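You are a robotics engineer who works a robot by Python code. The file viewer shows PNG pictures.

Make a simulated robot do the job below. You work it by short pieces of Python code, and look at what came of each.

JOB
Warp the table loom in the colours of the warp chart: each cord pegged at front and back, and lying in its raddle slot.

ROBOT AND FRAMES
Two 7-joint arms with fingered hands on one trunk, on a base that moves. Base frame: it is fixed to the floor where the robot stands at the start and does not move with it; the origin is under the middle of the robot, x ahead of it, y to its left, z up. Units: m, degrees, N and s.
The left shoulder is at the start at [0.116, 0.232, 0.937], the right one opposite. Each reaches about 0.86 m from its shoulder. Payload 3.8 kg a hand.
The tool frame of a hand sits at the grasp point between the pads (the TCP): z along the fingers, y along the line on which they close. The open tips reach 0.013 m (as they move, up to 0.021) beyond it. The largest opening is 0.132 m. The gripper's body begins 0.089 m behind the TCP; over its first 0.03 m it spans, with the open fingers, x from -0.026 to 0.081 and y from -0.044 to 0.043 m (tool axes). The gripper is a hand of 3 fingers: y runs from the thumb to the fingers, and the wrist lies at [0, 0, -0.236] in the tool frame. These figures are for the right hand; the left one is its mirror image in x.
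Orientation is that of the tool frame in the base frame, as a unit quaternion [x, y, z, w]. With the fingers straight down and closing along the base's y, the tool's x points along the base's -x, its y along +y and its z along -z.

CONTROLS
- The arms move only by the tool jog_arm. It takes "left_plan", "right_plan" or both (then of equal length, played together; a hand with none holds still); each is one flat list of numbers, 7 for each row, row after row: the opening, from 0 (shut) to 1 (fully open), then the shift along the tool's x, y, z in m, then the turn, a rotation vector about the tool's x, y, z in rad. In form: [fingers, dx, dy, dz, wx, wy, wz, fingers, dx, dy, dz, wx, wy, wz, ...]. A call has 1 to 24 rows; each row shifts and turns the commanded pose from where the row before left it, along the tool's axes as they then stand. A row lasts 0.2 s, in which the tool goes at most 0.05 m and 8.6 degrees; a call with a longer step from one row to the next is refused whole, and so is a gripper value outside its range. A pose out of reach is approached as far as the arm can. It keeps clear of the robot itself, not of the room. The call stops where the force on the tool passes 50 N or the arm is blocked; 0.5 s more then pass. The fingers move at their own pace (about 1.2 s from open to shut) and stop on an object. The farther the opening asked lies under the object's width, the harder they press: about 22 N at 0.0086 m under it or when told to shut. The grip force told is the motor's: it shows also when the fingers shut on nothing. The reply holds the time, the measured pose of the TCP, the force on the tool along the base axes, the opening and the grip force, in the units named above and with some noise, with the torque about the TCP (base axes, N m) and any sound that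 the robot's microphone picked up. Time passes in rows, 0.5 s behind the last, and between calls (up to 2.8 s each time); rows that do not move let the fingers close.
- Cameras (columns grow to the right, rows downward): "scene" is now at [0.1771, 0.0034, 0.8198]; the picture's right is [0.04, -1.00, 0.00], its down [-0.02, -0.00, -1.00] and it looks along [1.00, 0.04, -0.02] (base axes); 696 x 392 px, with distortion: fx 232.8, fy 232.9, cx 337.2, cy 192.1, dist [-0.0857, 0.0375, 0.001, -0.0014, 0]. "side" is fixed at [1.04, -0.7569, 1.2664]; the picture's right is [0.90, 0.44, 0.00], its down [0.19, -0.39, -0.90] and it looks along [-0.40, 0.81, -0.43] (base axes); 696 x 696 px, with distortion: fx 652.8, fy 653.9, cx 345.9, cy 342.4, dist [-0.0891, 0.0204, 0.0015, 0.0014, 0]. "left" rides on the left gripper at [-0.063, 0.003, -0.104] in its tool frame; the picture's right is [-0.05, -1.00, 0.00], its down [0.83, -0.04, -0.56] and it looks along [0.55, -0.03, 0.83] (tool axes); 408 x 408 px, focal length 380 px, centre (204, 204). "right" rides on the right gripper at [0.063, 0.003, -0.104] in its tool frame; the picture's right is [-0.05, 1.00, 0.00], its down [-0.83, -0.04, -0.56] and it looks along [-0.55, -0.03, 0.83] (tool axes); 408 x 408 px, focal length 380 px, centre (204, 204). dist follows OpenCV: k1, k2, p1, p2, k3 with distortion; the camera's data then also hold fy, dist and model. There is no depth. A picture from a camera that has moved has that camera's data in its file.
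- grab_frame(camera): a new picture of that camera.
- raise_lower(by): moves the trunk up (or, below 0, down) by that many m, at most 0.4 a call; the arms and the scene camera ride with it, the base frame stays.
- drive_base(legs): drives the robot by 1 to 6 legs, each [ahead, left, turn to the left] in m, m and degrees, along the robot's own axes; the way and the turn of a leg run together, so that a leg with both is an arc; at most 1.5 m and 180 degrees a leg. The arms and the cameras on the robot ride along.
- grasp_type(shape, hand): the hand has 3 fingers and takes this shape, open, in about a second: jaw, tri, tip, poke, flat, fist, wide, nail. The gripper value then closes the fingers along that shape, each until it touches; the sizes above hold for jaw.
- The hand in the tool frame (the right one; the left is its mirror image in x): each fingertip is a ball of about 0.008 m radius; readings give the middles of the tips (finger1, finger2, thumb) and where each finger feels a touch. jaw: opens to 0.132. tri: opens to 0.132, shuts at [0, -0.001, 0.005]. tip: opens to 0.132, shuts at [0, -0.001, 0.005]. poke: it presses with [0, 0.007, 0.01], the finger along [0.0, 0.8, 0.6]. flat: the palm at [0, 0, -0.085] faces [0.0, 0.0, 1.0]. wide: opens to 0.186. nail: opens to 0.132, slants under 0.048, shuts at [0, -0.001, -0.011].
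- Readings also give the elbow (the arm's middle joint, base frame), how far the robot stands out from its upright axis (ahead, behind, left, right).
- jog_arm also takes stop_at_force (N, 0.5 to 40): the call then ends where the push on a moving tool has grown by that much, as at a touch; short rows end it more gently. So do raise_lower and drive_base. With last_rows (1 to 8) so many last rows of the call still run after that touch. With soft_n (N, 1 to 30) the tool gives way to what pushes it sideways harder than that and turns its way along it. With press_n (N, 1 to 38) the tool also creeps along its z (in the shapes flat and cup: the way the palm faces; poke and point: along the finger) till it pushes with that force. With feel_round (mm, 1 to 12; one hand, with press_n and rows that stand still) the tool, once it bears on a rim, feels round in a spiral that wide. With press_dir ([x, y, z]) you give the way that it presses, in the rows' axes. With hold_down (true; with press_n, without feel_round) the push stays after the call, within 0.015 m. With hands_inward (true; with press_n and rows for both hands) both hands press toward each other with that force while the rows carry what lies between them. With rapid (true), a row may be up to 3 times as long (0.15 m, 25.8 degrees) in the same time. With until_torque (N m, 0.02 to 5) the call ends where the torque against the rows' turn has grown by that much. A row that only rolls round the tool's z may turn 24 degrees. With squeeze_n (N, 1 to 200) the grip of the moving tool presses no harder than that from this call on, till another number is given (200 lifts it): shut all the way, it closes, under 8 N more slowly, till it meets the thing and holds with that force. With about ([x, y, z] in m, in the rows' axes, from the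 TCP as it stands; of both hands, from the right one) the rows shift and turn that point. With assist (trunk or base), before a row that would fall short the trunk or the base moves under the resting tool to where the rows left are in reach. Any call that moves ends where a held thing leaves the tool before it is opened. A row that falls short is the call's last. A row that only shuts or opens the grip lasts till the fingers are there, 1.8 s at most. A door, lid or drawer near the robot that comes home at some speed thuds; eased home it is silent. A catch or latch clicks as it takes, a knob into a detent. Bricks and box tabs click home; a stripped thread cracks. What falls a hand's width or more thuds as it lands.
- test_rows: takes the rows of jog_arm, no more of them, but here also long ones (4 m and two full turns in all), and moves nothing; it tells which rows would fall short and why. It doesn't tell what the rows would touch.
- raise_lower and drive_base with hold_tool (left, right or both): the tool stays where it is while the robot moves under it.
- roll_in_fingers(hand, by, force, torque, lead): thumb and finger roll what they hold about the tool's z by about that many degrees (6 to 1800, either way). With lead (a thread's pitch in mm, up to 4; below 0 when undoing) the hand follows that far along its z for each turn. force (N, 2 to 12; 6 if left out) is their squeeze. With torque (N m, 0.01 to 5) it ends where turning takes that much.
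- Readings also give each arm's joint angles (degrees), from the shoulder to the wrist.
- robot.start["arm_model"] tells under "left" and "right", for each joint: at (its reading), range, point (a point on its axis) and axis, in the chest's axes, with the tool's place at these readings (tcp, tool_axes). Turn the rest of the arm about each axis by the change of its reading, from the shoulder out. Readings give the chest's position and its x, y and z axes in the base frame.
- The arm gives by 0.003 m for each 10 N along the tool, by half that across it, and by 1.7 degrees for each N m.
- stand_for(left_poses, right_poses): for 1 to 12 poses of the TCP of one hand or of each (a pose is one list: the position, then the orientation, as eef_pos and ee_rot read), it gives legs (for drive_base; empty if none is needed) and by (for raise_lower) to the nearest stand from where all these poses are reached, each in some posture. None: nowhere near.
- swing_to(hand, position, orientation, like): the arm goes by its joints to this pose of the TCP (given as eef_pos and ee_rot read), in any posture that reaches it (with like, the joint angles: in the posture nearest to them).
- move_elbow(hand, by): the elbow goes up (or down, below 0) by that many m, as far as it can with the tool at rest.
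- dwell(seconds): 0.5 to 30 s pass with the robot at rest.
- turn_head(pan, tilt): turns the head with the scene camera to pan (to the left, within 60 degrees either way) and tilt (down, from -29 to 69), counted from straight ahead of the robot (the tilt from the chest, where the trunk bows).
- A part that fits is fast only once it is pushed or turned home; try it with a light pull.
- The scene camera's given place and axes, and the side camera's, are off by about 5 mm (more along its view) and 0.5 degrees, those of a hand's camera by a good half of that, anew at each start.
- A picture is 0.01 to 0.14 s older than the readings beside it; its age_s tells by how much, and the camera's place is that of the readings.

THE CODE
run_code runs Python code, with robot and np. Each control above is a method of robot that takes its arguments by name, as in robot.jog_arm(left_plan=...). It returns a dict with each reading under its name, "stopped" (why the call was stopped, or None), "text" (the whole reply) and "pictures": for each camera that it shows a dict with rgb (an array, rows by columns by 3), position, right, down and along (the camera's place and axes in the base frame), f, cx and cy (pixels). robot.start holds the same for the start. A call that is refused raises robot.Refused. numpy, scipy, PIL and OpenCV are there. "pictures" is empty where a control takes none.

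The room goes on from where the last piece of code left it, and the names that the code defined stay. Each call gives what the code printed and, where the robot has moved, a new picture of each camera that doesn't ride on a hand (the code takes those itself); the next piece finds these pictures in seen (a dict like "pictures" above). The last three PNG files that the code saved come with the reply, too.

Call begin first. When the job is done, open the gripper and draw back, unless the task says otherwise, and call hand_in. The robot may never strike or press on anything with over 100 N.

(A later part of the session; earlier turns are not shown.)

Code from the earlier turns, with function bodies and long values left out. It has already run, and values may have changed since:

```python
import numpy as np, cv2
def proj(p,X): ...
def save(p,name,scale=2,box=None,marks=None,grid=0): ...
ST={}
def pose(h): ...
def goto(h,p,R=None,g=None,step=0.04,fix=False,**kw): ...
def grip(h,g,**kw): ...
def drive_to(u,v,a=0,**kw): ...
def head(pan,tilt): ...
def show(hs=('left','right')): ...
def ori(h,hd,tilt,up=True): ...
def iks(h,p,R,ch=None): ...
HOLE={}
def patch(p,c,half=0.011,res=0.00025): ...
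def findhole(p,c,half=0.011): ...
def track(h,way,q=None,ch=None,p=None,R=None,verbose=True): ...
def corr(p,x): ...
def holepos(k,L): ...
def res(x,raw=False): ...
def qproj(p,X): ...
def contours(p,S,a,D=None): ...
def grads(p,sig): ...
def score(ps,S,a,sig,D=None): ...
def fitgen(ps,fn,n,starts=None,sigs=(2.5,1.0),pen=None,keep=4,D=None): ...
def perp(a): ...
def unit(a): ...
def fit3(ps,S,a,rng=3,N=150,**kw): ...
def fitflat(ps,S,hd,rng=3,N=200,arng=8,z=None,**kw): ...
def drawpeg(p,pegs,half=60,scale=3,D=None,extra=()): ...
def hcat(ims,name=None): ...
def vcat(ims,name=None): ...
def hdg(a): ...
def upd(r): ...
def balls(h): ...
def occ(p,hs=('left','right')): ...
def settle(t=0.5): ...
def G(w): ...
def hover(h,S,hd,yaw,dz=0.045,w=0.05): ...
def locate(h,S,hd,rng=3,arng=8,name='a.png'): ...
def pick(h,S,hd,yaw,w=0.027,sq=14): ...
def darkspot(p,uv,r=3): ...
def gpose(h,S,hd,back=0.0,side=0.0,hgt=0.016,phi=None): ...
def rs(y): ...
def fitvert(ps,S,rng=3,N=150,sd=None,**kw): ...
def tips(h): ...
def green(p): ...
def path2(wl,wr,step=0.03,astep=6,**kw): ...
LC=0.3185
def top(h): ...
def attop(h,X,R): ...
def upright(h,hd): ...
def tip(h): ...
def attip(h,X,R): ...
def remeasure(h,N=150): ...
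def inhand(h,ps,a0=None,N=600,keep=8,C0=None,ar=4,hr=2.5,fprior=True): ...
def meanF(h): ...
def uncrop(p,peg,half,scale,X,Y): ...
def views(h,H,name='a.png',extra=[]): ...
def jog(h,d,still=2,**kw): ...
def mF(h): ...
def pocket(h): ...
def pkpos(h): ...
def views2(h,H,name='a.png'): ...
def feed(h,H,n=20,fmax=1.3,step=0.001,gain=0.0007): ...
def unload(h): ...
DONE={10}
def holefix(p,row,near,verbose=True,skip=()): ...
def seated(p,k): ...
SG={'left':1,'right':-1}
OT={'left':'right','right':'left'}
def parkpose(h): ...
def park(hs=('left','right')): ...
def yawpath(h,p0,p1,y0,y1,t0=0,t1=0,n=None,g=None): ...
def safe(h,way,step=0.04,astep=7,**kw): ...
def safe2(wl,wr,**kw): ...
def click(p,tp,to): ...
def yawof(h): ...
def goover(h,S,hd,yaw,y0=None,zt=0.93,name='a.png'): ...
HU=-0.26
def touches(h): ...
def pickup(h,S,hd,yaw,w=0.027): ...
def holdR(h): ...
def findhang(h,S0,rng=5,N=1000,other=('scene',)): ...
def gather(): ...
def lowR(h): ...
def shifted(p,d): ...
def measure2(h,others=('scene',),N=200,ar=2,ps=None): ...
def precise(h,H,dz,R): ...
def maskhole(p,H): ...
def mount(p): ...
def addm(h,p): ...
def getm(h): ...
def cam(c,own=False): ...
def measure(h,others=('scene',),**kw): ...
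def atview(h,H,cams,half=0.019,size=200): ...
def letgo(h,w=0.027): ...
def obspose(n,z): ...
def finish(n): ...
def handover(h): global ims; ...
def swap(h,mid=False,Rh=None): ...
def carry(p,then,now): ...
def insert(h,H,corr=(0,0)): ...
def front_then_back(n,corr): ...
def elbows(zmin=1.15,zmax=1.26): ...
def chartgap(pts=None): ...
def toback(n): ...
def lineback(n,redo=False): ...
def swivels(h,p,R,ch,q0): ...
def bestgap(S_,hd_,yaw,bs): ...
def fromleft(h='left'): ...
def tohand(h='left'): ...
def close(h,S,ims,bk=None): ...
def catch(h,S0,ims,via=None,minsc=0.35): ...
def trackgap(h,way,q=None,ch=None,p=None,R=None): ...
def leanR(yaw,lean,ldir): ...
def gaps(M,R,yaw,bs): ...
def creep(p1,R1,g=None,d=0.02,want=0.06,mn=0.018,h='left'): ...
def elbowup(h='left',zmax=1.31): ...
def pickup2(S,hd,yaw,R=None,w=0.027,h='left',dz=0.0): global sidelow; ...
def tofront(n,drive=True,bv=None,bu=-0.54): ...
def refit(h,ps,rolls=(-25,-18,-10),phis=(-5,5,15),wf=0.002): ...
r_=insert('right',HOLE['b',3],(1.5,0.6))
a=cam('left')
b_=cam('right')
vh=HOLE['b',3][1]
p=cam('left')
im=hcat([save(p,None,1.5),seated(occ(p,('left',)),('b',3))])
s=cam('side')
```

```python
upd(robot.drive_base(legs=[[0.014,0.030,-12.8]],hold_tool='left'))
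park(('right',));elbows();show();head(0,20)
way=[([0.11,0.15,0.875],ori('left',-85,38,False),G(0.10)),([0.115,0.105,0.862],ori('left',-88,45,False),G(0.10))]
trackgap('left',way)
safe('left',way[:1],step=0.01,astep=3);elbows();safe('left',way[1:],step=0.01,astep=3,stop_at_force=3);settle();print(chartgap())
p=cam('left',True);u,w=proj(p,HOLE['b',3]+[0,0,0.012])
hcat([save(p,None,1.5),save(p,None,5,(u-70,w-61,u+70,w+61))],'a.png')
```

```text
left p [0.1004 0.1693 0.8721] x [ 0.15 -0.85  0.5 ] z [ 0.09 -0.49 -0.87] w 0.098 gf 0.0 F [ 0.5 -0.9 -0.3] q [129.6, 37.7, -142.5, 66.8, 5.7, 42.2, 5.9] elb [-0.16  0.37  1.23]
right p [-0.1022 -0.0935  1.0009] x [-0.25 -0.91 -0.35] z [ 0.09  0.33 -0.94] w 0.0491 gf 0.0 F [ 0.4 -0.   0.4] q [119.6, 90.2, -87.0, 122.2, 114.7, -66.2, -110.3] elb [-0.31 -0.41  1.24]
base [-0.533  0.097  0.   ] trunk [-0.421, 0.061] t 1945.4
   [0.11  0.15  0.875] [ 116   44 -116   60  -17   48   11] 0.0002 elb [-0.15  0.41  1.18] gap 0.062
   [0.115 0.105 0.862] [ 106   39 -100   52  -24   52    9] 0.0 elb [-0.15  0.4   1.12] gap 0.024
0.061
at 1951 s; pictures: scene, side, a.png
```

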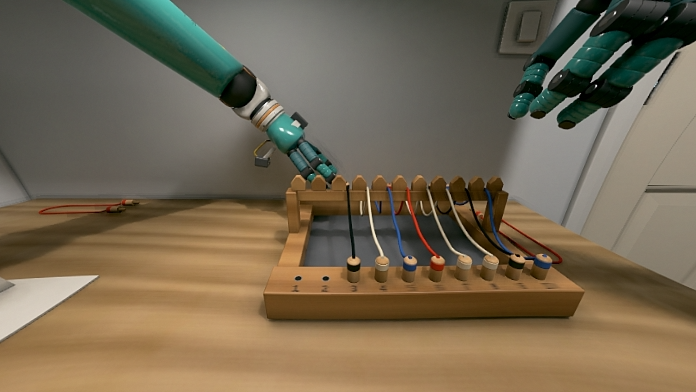

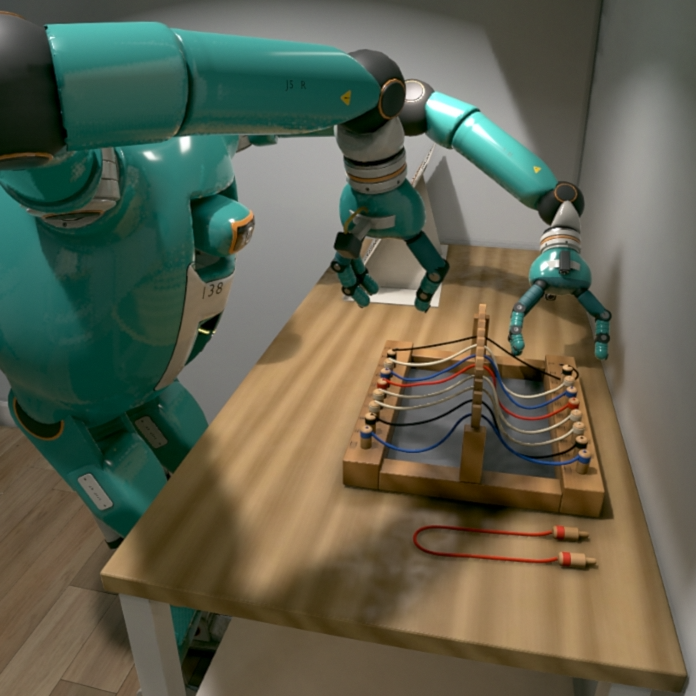

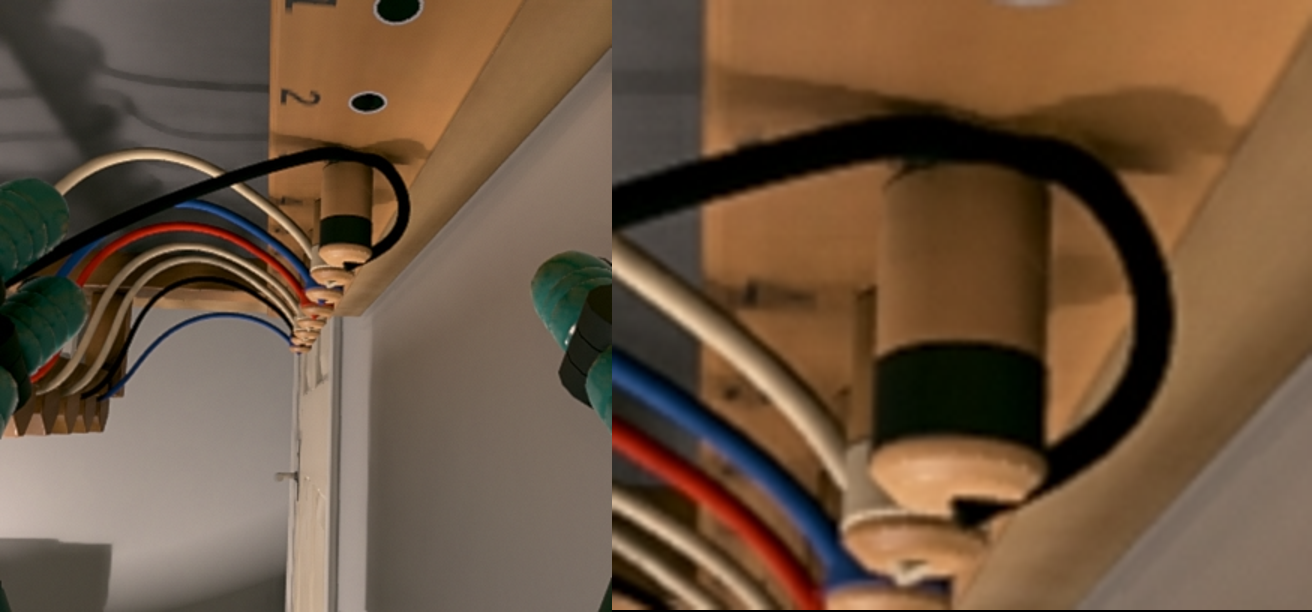

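```python
pc=p
Rc=ori('left',-180,0,False)
way=[([0.10,0.15,0.93],ori('left',-88,30,False),G(0.05)),([0.075,0.12,0.96],ori('left',-130,5,False),G(0.03)),([0.072,0.085,0.93],Rc,G(0.022)),([0.072,0.085,0.875],Rc,G(0.022))]
trackgap('left',way)
for w_ in way: safe('left',[w_],step=0.02,astep=5);elbows()
settle();show('left');print(chartgap())
p=cam('left');s=cam('side')
line=[np.array([0,0.081,0.8765])+(np.array([0.12,0.087,0.8215])-[0,0.081,0.8765])*t for t in (0.3,0.5,0.6,0.7,0.9)]
hcat([save(p,None,1.6,marks=[proj(p,x) for x in line]),save(s,None,4,(440,250,620,413),marks=[proj(s,x) for x in line])],'a.png')
save(pc,'b.png',1.5,marks=[proj(pc,x) for x in line])
```

```text
[0.1  0.15 0.93] [ 118   46 -104   62  -38   59   26] 0.0001 elb [-0.16  0.41  1.2 ] gap 0.094
   [0.075 0.12  0.96 ] [121  30 -91  50 -66  87   4] 0.0 elb [-0.15  0.32  1.2 ] gap 0.132
   [0.072 0.085 0.93 ] [119  23 -90  48 -73  85 -41] 0.0 elb [-0.15  0.29  1.18] gap 0.137
   [0.072 0.085 0.875] [115  22 -91  48 -76  81 -41] 0.0 elb [-0.14  0.29  1.15] gap 0.116
left p [0.0707 0.0857 0.8762] x [-1.  0. -0.] z [ 0.  0. -1.] w 0.0213 gf 0.1 F [ 0.1  0.1 -0.9] q [127.1, 18.8, -121.4, 49.1, -44.8, 68.5, -47.7] elb [-0.15  0.26  1.2 ]
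base [-0.533  0.097  0.   ] trunk [-0.421, 0.061] t 1958.7
0.17
at 1959 s; pictures: scene, side, a.png, b.png
```

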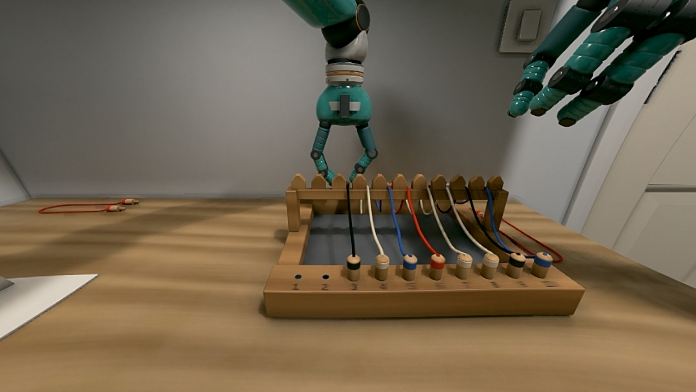

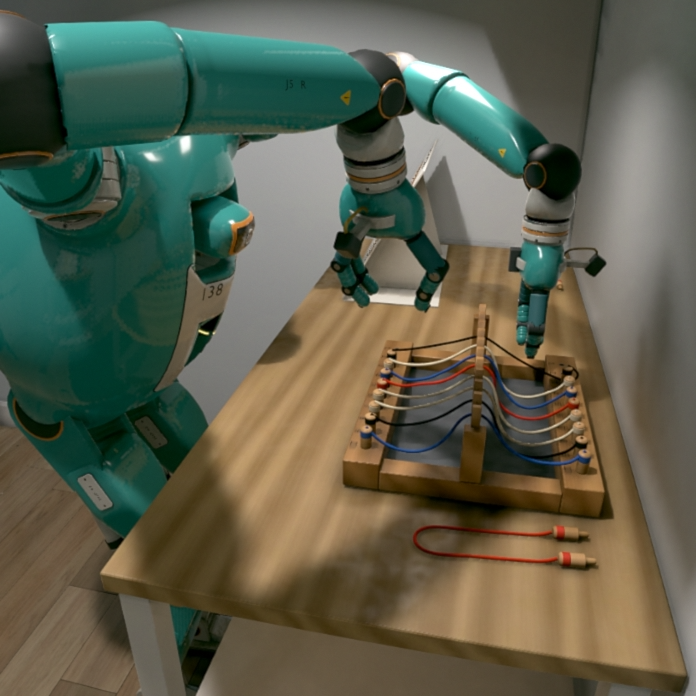

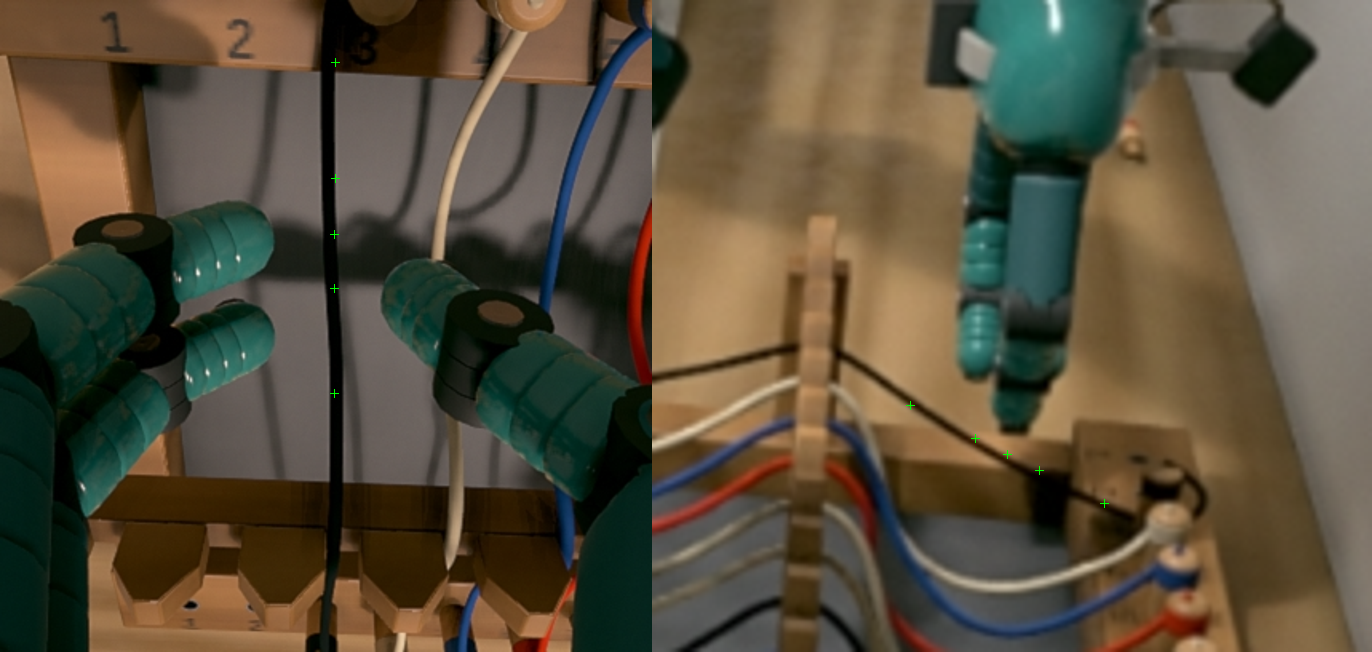

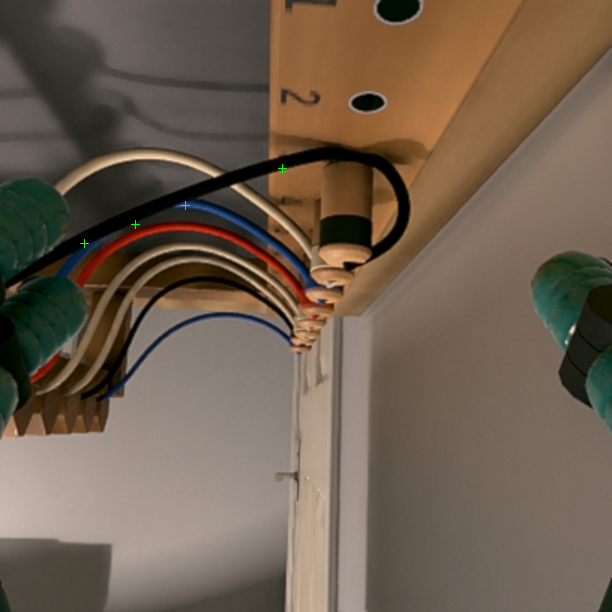

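```python
goto('left',[0.072,0.0855,0.8425],Rc,step=0.008,stop_at_force=2);settle()
grip('left',0.0,squeeze_n=6);settle(1);tips('left');F0=mF('left');print(F0)
def look2():
    p=cam('left');s=cam('side')
    return hcat([save(p,None,1.2),save(s,None,4,(470,290,620,412))])
ims=[look2()]
for d in ([0,0.007,0.002],[-0.002,0.007,0.002],[-0.002,0.006,0.002]):
    jog('left',d,4);F=mF('left');print(pose('left')[0],F)
    if np.linalg.norm(F)>3: break
ims.append(look2());vcat(ims,'a.png')
```

```text
tips [[-0.0118, 0.005, 0.0068], [0.0112, -0.0005, 0.0053], [0.0001, -0.0049, 0.0037]] w 0.0 gf 5.7 []
[-0.27  0.02  0.39]
[0.0734 0.0924 0.8446] [-0.51 -0.07  0.11]
[0.0707 0.0985 0.8476] [ 0.16 -0.    0.13]
[0.0694 0.1046 0.8497] [-0.1  -0.27 -0.13]
at 1967 s; pictures: scene, side, a.png
```

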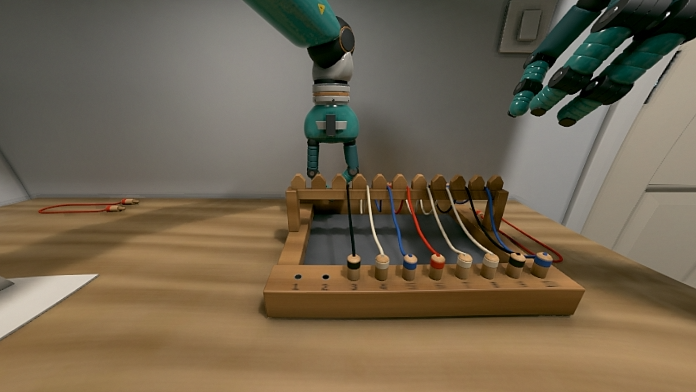

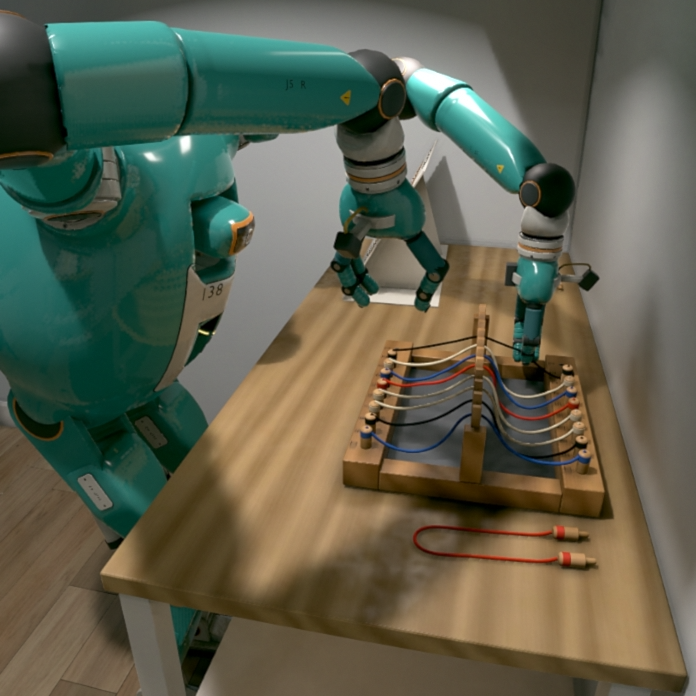

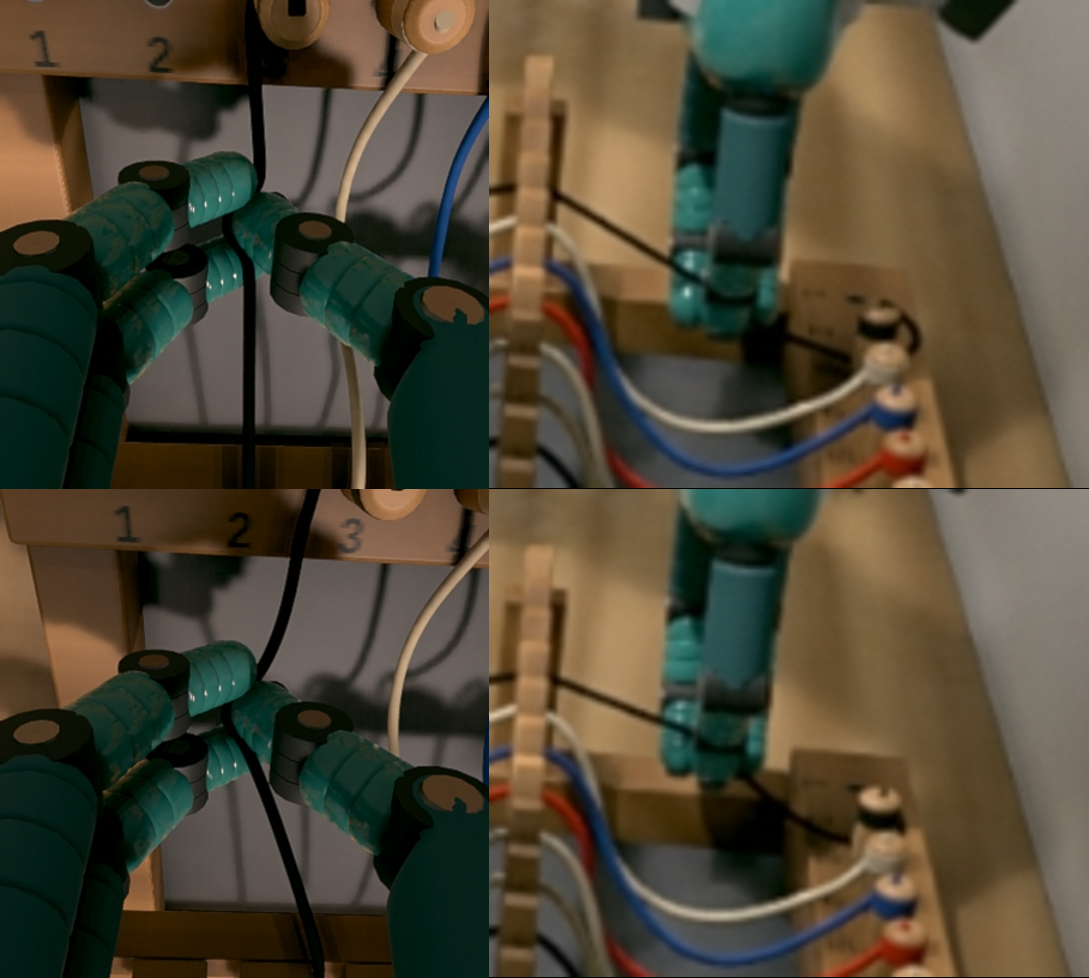

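```python
ims=[]
for X in ([0.064,0.102,0.875],[0.06,0.09,0.895],[0.055,0.081,0.905]):
    r=goto('left',X,Rc,step=0.006,stop_at_force=2);jog('left',[0,0,0],4);F=mF('left');print(pose('left')[0],F);ims.append(look2())
    if r['stopped']: break
vcat(ims,'a.png')
```

```text
[0.0642 0.1021 0.873 ] [ 0.19 -0.24  0.  ]
[0.0605 0.0897 0.8968] [-0.03  0.16  0.03]
[0.0546 0.0825 0.9047] [0.32 0.26 0.25]
at 1975 s; pictures: scene, side, a.png
```

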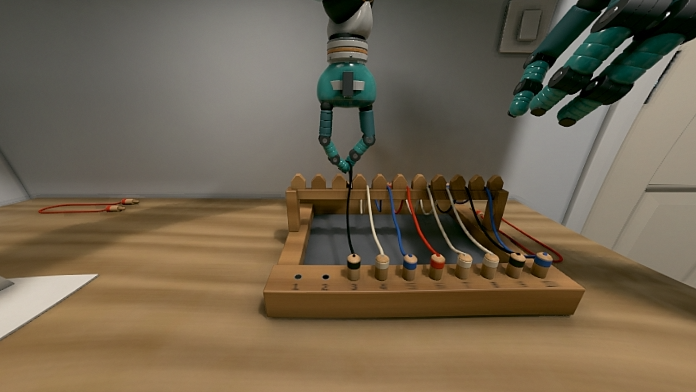

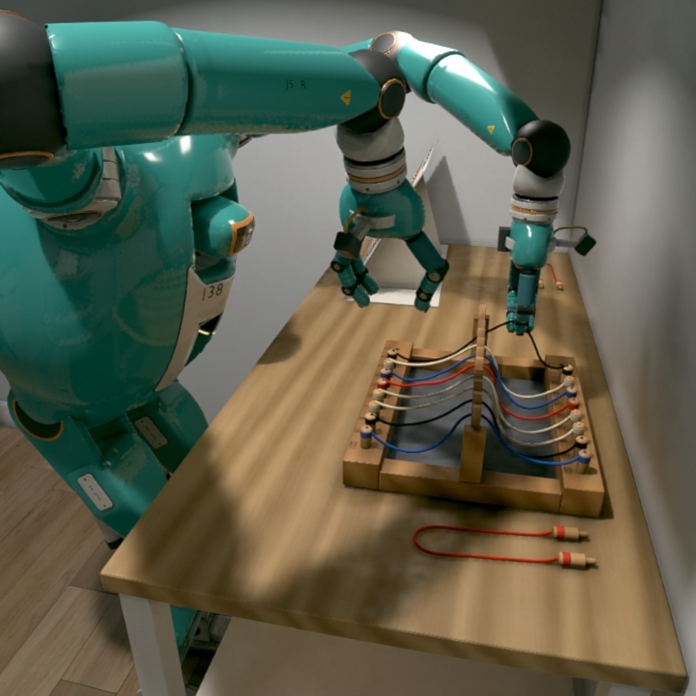

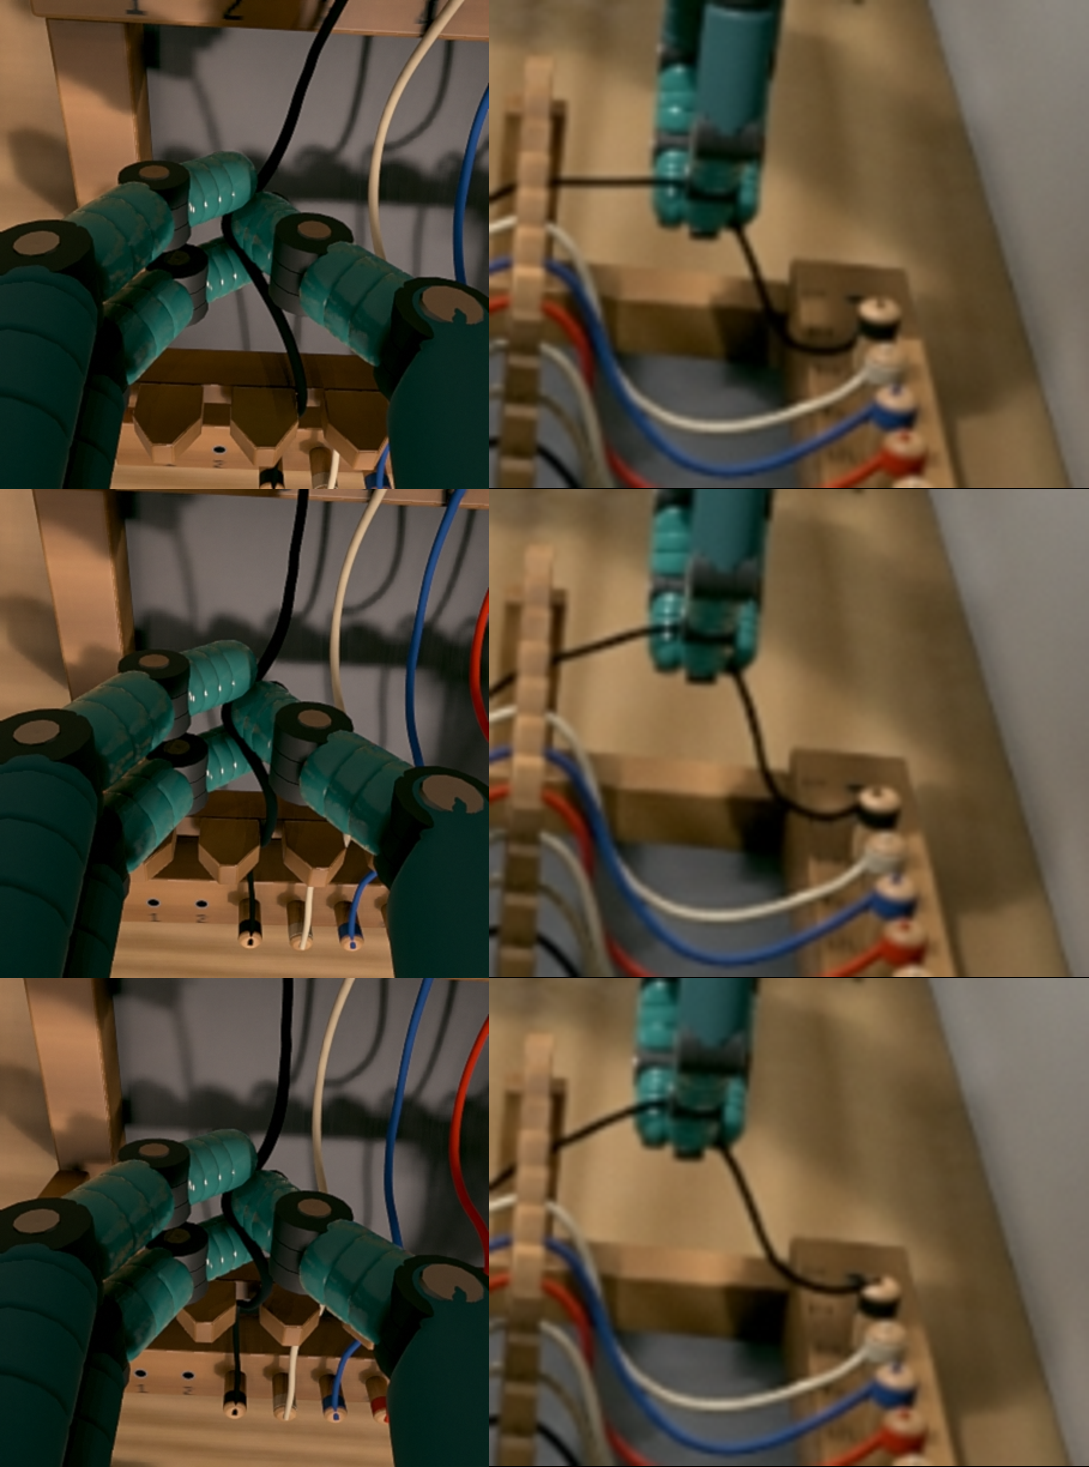

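```python
goto('left',[0.06,0.079,0.87],Rc,step=0.008,stop_at_force=2);goto('left',[0.058,0.079,0.848],Rc,step=0.008,stop_at_force=2)
grip('left',G(0.022));settle(1)
safe('left',[([0.065,0.079,0.93],Rc)],step=0.012)
for w_ in ([([0.075,0.12,0.96],ori('left',-130,5,False),G(0.05))],[([0.10,0.16,0.93],ori('left',-88,30,False),G(0.10))],[([0.11,0.15,0.875],ori('left',-85,38,False),G(0.10))]):
    safe('left',w_,step=0.02,astep=5);elbows()
settle();p=cam('left',True);print(chartgap())
hcat([save(p,None,1.5),seated(occ(p,('left',)),('b',3))],'a.png')
```

```text
0.093
   holes [[-0.3, 2.1], [-0.4, 2.4]]
   seated ('b', 3) height 3.0 score 0.39
at 1990 s; pictures: scene, side, a.png
```

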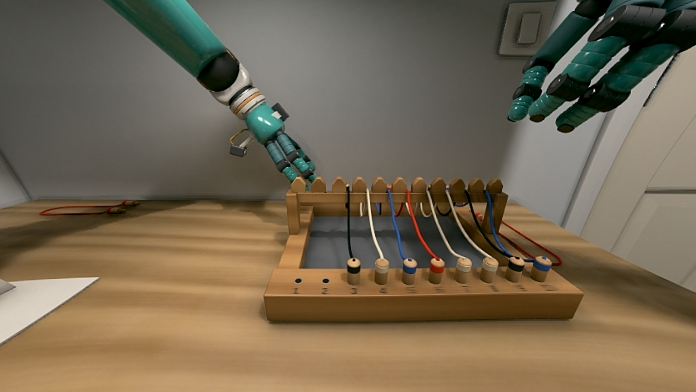

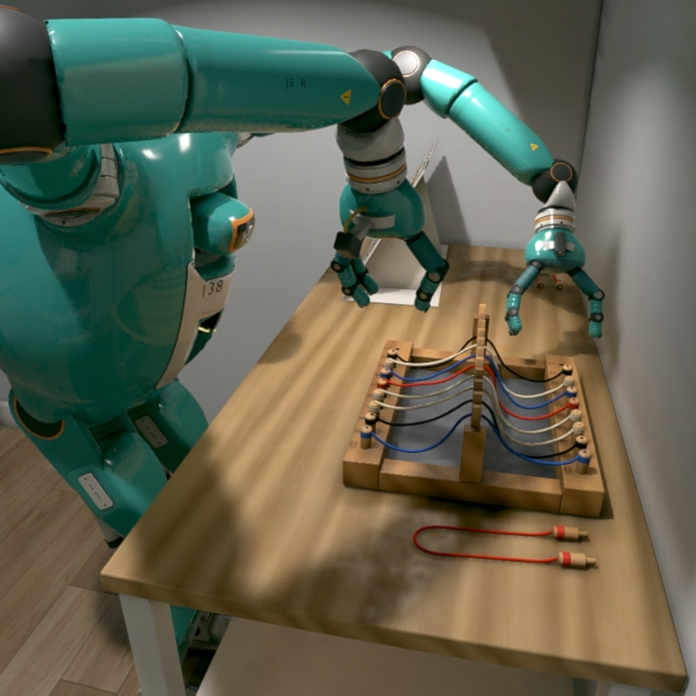

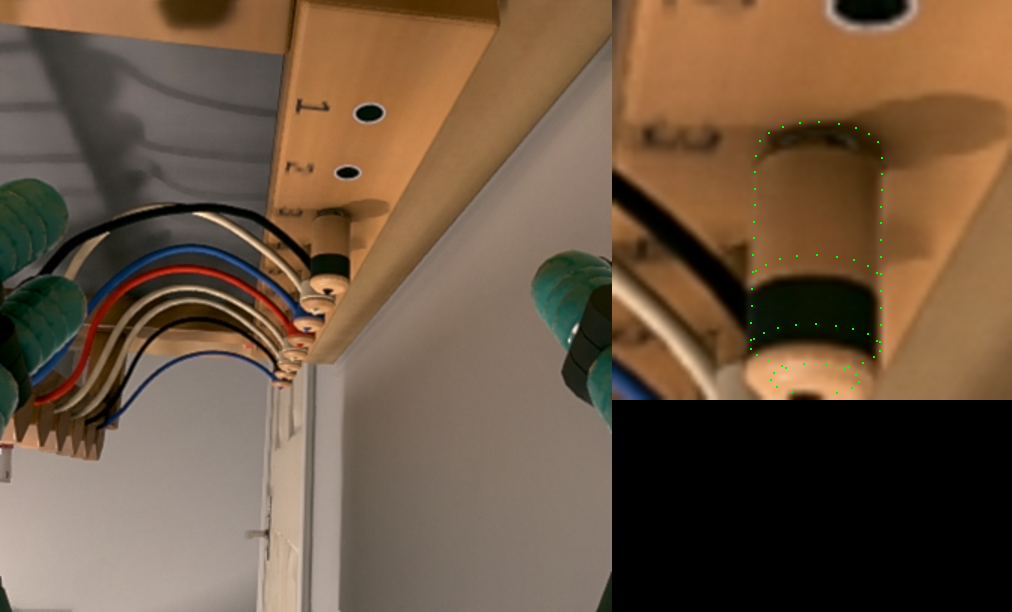

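```python
def press(h,key,R,Fmax=12,z0=0.047):
    H=HOLE[key];ft=np.array(ST[h+'_fingertips']);c=np.array([ft[2,0],(ft[2,1]*2+ft[0,1]+ft[1,1])/4,0])
    X=H+[0,0,z0]-R@c
    safe(h,[(X,R)],step=0.012);jog(h,[0,0,0],3);jog(h,X-pose(h)[0],3)
    F0=mF(h);log=[]
    for i in range(30):
        r=jog(h,[0,0,-0.001],4);F=mF(h)-F0;z=(pose(h)[0][2]-H[2])*1000
        if F[2]>0.6 or log: log.append('%.1f:%.1f'%(z,F[2]))
        if F[2]>Fmax or np.hypot(*F[:2])>6 or z<28: break
    print(key,' '.join(log),'lat',F[:2].round(1));tips(h)
    pic=cam(h);jog(h,[0,0,0.016],1);return pic
Rp=ori('left',-90,8,False)
safe('left',[([0.118,0.12,0.90],Rp,G(0.03))],step=0.02);grip('left',0.0,squeeze_n=8);settle();tips('left');elbows()
safe('left',[(HOLE['b',3]+[0,0,0.065],Rp)],step=0.015)
pp=press('left',('b',3),Rp)
safe('left',[([0.115,0.13,0.895],ori('left',-88,25,False),G(0.03)),([0.11,0.15,0.875],ori('left',-85,38,False),G(0.10))],step=0.02);elbows();settle()
p=cam('left',True);print(chartgap())
hcat([save(pp,None,1),save(p,None,1),seated(occ(p,('left',)),('b',3))],'a.png')
```

```text
tips [[-0.0125, 0.0027, 0.0039], [0.0117, 0.0029, 0.0048], [-0.0005, -0.0056, 0.003]] w 0.0 gf 8.1 []
   [ 116   11 -103   16  -54   80   27] 0.0051 elb [-0.16  0.23  1.13] wr [0.12 0.11 1.12]
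Traceback (most recent call last):
  File "code129", line 14, in <module>
    safe('left',[(HOLE['b',3]+[0,0,0.065],Rp)],step=0.015)
    ~~~~^^^^^^^^^^^^^^^^^^^^^^^^^^^^^^^^^^^^^^^^^^^^^^^^^^
RuntimeError: path not in reach
at 1994 s; pictures: scene, side
```

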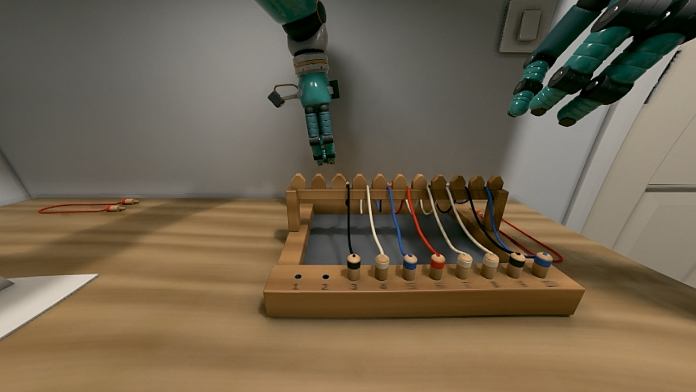

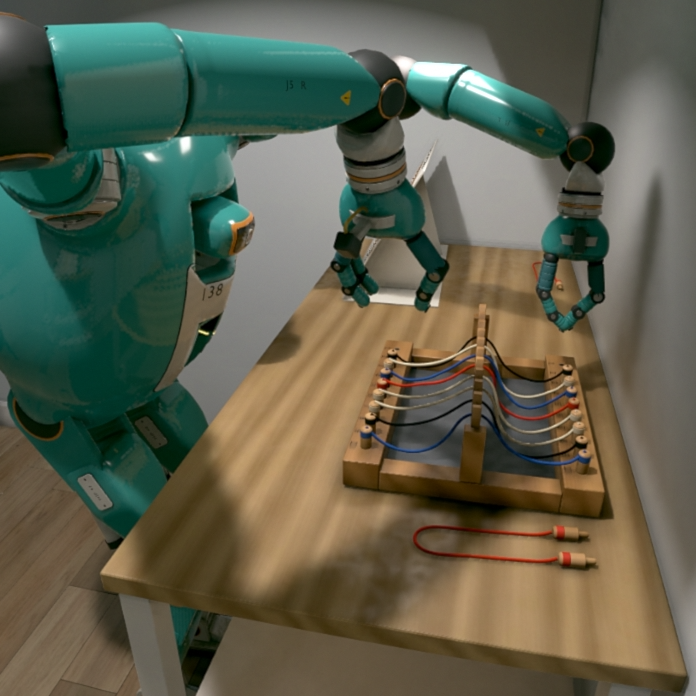

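```python
Rp=leanR(-90,9,165)
safe('left',[(HOLE['b',3]+[0,0,0.065],Rp)],step=0.015);elbows()
pp=press('left',('b',3),Rp)
safe('left',[([0.115,0.13,0.895],ori('left',-88,25,False),G(0.03)),([0.11,0.15,0.875],ori('left',-85,38,False),G(0.10))],step=0.02);elbows();settle()
p=cam('left',True);print(chartgap())
hcat([save(pp,None,1),save(p,None,1),seated(occ(p,('left',)),('b',3))],'a.png')
```

```text
('b', 3) 41.3:1.5 40.6:3.0 40.5:4.2 40.6:5.1 38.2:4.9 37.4:5.5 37.4:6.0 37.2:8.3 37.2:8.8 37.1:10.7 36.9:11.8 36.2:13.2 lat [0.6 2.6]
   tips [[-0.0119, 0.0019, 0.0046], [0.0117, 0.0029, 0.0048], [0.0, -0.0049, 0.0028]] w 0.0 gf 4.9 ['left_touch: [[-0.0068, 0.0001, 0.0098], -, [-0.001, -0.0033, 0.0092]]']
0.1
   holes [[-0.1, 1.1], [-0.1, 1.3]]
   seated ('b', 3) height -0.2 score 0.42
at 2024 s; pictures: scene, side, a.png
```

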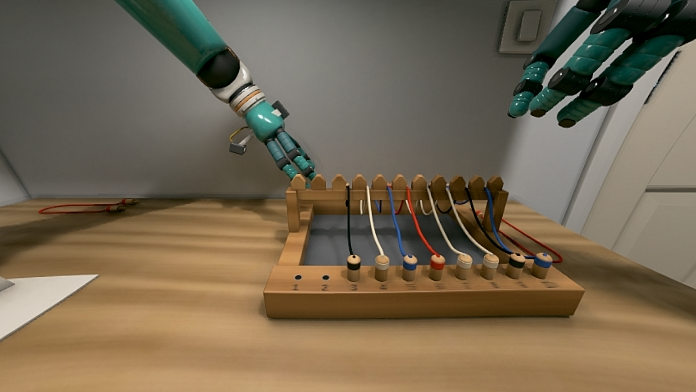

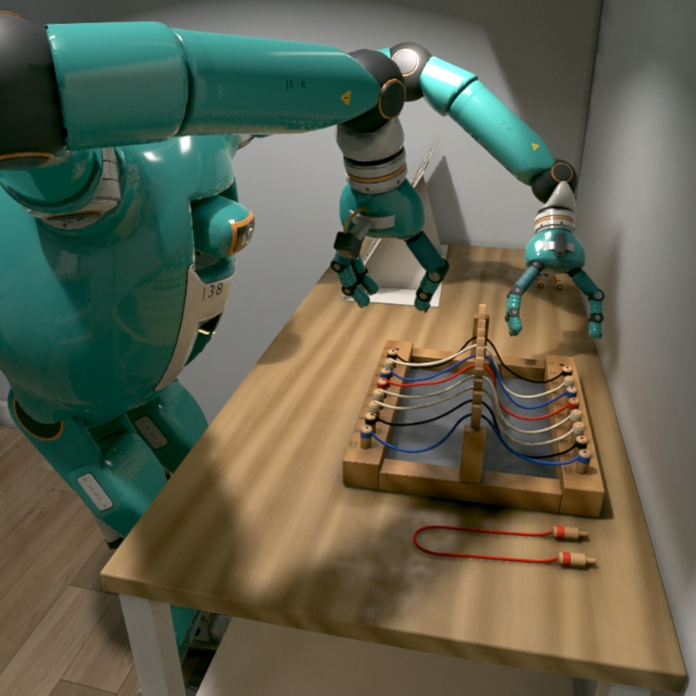

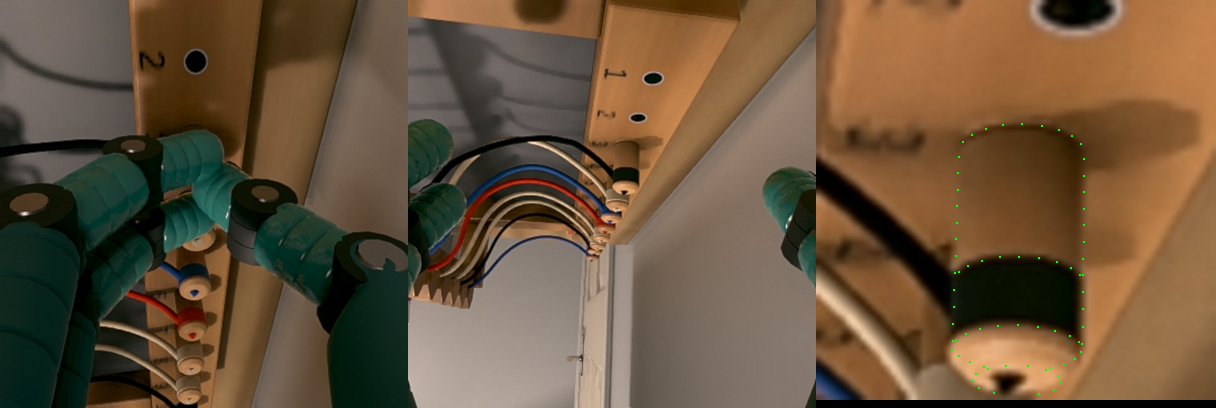

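```python
safe('left',[([0.05,0.22,0.98],ori('left',-80,25,False))]);park();elbows()
drive_to(-0.55,-0.07,0);elbows()
s=cam('side')
R1,hr1=click(s,(591,537),(553,531));R2,hr2=click(s,(597,562),(558,558))
h='right'
R2,hr2=goover(h,R2,hr2,hr2,zt=0.95);show();elbows()
```

```text
clicked S [ 0.1219 -0.2017  0.7863] hd -2.7 len 0.0397
clicked S [ 0.124  -0.2402  0.7863] hd 2.5 len 0.0391
peg [ 0.123  -0.2411  0.7863] 4.3 score 0.56 shift [-1.  -1.2  0.6]
left p [-0.12    0.1212  1.002 ] x [ 0.24 -0.91  0.34] z [ 0.09 -0.32 -0.94] w 0.0505 gf 0.2 F [0.4 0.2 0. ] q [117.9, 89.4, -85.0, 121.9, -65.7, 67.4, 70.3] elb [-0.33  0.43  1.24]
right p [ 0.1133 -0.2414  0.8389] x [-1.   -0.04 -0.  ] z [ 0.  0. -1.] w 0.0491 gf 0.0 F [-0.3 -0.3  0.5] q [108.4, 35.3, -97.5, 41.0, 109.9, -76.2, -66.6] elb [-0.16 -0.35  1.13]
base [-0.553 -0.068  0.1  ] trunk [-0.421, 0.06] t 2035.2
at 2037 s; pictures: scene, side, a.png
```

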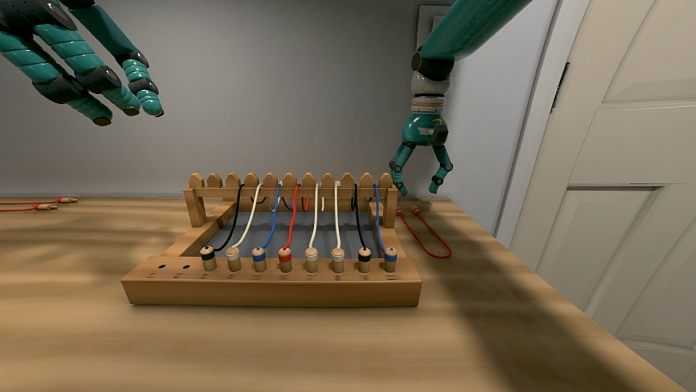

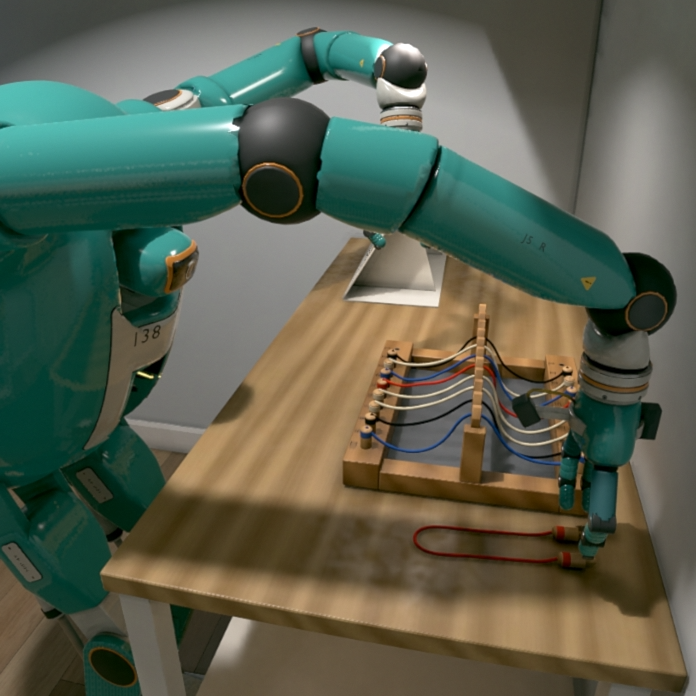

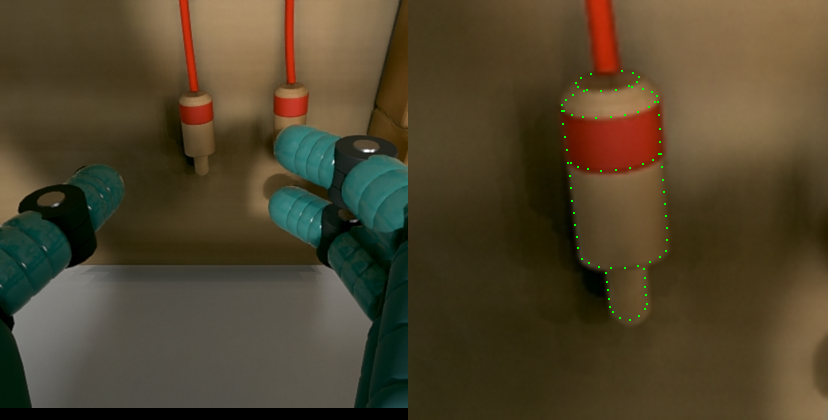

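```python
pickup(h,R2,hr2,hr2)
safe(h,[attop(h,[0.07,-0.25,0.95],ori(h,20,15,False))],step=0.02,astep=4);elbows()
safe(h,[attop(h,[0.04,-0.25,1.08],ori(h,50,45,False))],step=0.015,astep=3);elbows()
safe(h,[attop(h,[0.01,-0.25,1.14],ori(h,65,60,False))],step=0.01,astep=3);elbows()
safe(h,[attop(h,[-0.02,-0.25,1.18],ori(h,70,66,False))],step=0.008,astep=3);settle(1);elbows();show('right')
drive_to(-0.72,-0.07,0)
safe(h,[attop(h,[HU,-0.23,1.205],ori(h,75,55,False)),attop(h,[HU,-0.07,1.205],holdR(h))],step=0.02)
drive_to(-0.72,0,0);safe(h,[attop(h,[HU,0,1.205],holdR(h))]);elbows();settle(2);head(0,15);show()
```

```text
down [-0.0006  0.0011  0.0011]
   tips [[0.0126, 0.0124, 0.005], [-0.0117, 0.0139, 0.0053], [-0.0001, -0.0123, 0.0036]] w 0.0093 gf 13.5 ['right_touch: [[0.0108, 0.0063, 0.0062], [-0.0125, 0.0072, 0.0061], [-0.0004, -0.0059, 0.005]]']
right p [-0.0197 -0.2483  1.1945] x [-0.14 -0.38 -0.91] z [ 0.31  0.86 -0.4 ] w 0.01 gf 13.8 F [ 0.6 -1.1  0.4] q [102.7, 93.6, -61.3, 99.8, 150.6, -51.5, -137.9] elb [-0.35 -0.59  1.21]
base [-0.553 -0.068  0.1  ] trunk [-0.419, 0.063] t 2056.4
left p [-0.2914  0.1914  1.0029] x [ 0.24 -0.91  0.34] z [ 0.09 -0.32 -0.94] w 0.0505 gf 0.0 F [ 0.  -0.2 -0.1] q [118.2, 89.8, -83.8, 122.1, -65.4, 68.2, 70.6] elb [-0.5   0.5   1.23]
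right p [-0.2595  0.0026  1.2192] x [-0.15 -0.55 -0.82] z [ 0.21  0.79 -0.57] w 0.0107 gf 14.2 F [-0.1 -0.2 -0.3] q [124.3, 73.8, -65.6, 108.7, 125.3, -51.3, -98.3] elb [-0.44 -0.43  1.26]
base [-0.722 -0.001  0.1  ] trunk [-0.419, 0.063] t 2067.9
at 2068 s; pictures: scene, side
```

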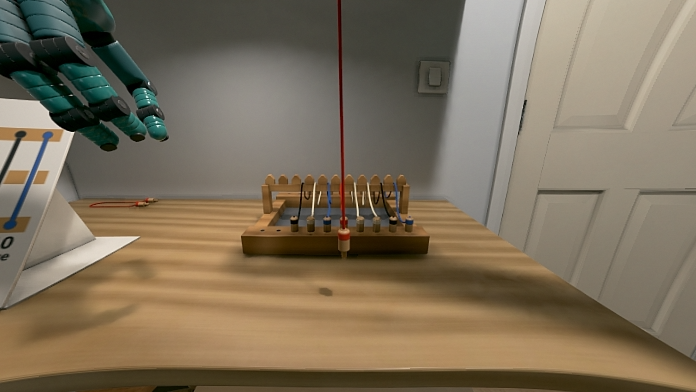

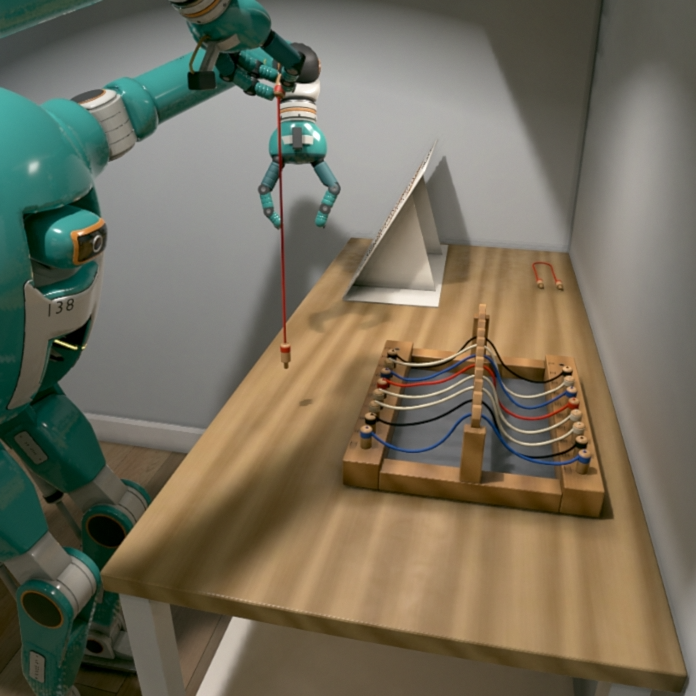

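```python
def swap(h,mid=False,Rh=None,nmax=4):
    o=OT[h];s=SG[h];Rh=holdR(h) if Rh is None else Rh
    w={h:[attop(h,[HU,s*v,z],Rh) for v,z in ((0.09,1.15),(0.125,1.04),(0.09,0.95),(0.018,0.922))],
       o:[attop(o,[HU,-s*v,z],lowR(o)) for v,z in ((0.08,0.93),(0.125,1.04),(0.08,1.15),(0.0,1.195))]}
    k=1 if mid else 0
    safe2(w['left'][k:],w['right'][k:],step=0.025);settle()
    for i in range(nmax):
        jog(h,[0,0,-0.004],3)
        if mF(h)[2]>0.5: jog(h,[0,0,0.003],2);break
    X=top(h);print('let go at',X,i)
    grip(h,G(0.045));settle(1)
    return X+[0,-s*0.002,-0.029]
settle(2);head(0,15);ims=[]
catch('left',top('right')-[0,0,LC+0.026],ims)
S0=swap('right',nmax=5);print(S0,top('left'))
safe('right',[(*gpose('right',np.array([-0.255,-0.01,0.862]),75,hgt=0.0155,back=0.055),G(0.045))],step=0.012,astep=5);settle(2)
pr=cam('right');ps=cam('scene')
vcat([hcat(ims),hcat([save(pr,None,1.5,grid=50),save(ps,None,3,(250,130,450,334),grid=20)])],'a.png')
```

```text
hang [-0.2591  0.0016  0.8581] scores [0.55, 0.55] shift [ 1.1  1.9 -3.5]
   near [-0.4 -0.6 -0.8] 0.54
   tips [[-0.0124, 0.012, 0.004], [0.0121, 0.0068, 0.0046], [-0.0003, -0.0116, 0.0036]] w 0.0049 gf 5.7 ['left_touch: [[-0.0085, 0.0077, 0.0061], [0.0061, 0.0049, 0.0036], [-0.0007, -0.0043, 0.004]]']
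   !! stopped in row 1 (right hand): the held thing left the tool; the commanded pose is now the measured one
   STOPPED: stopped in row 1 (right hand): the held thing left the tool; the commanded pose is now the measured one
let go at [-0.2596 -0.0163  0.906 ] 4
[-0.2596 -0.0143  0.877 ] [-0.2587 -0.0027  1.195 ]
at 2100 s; pictures: scene, side, a.png
```

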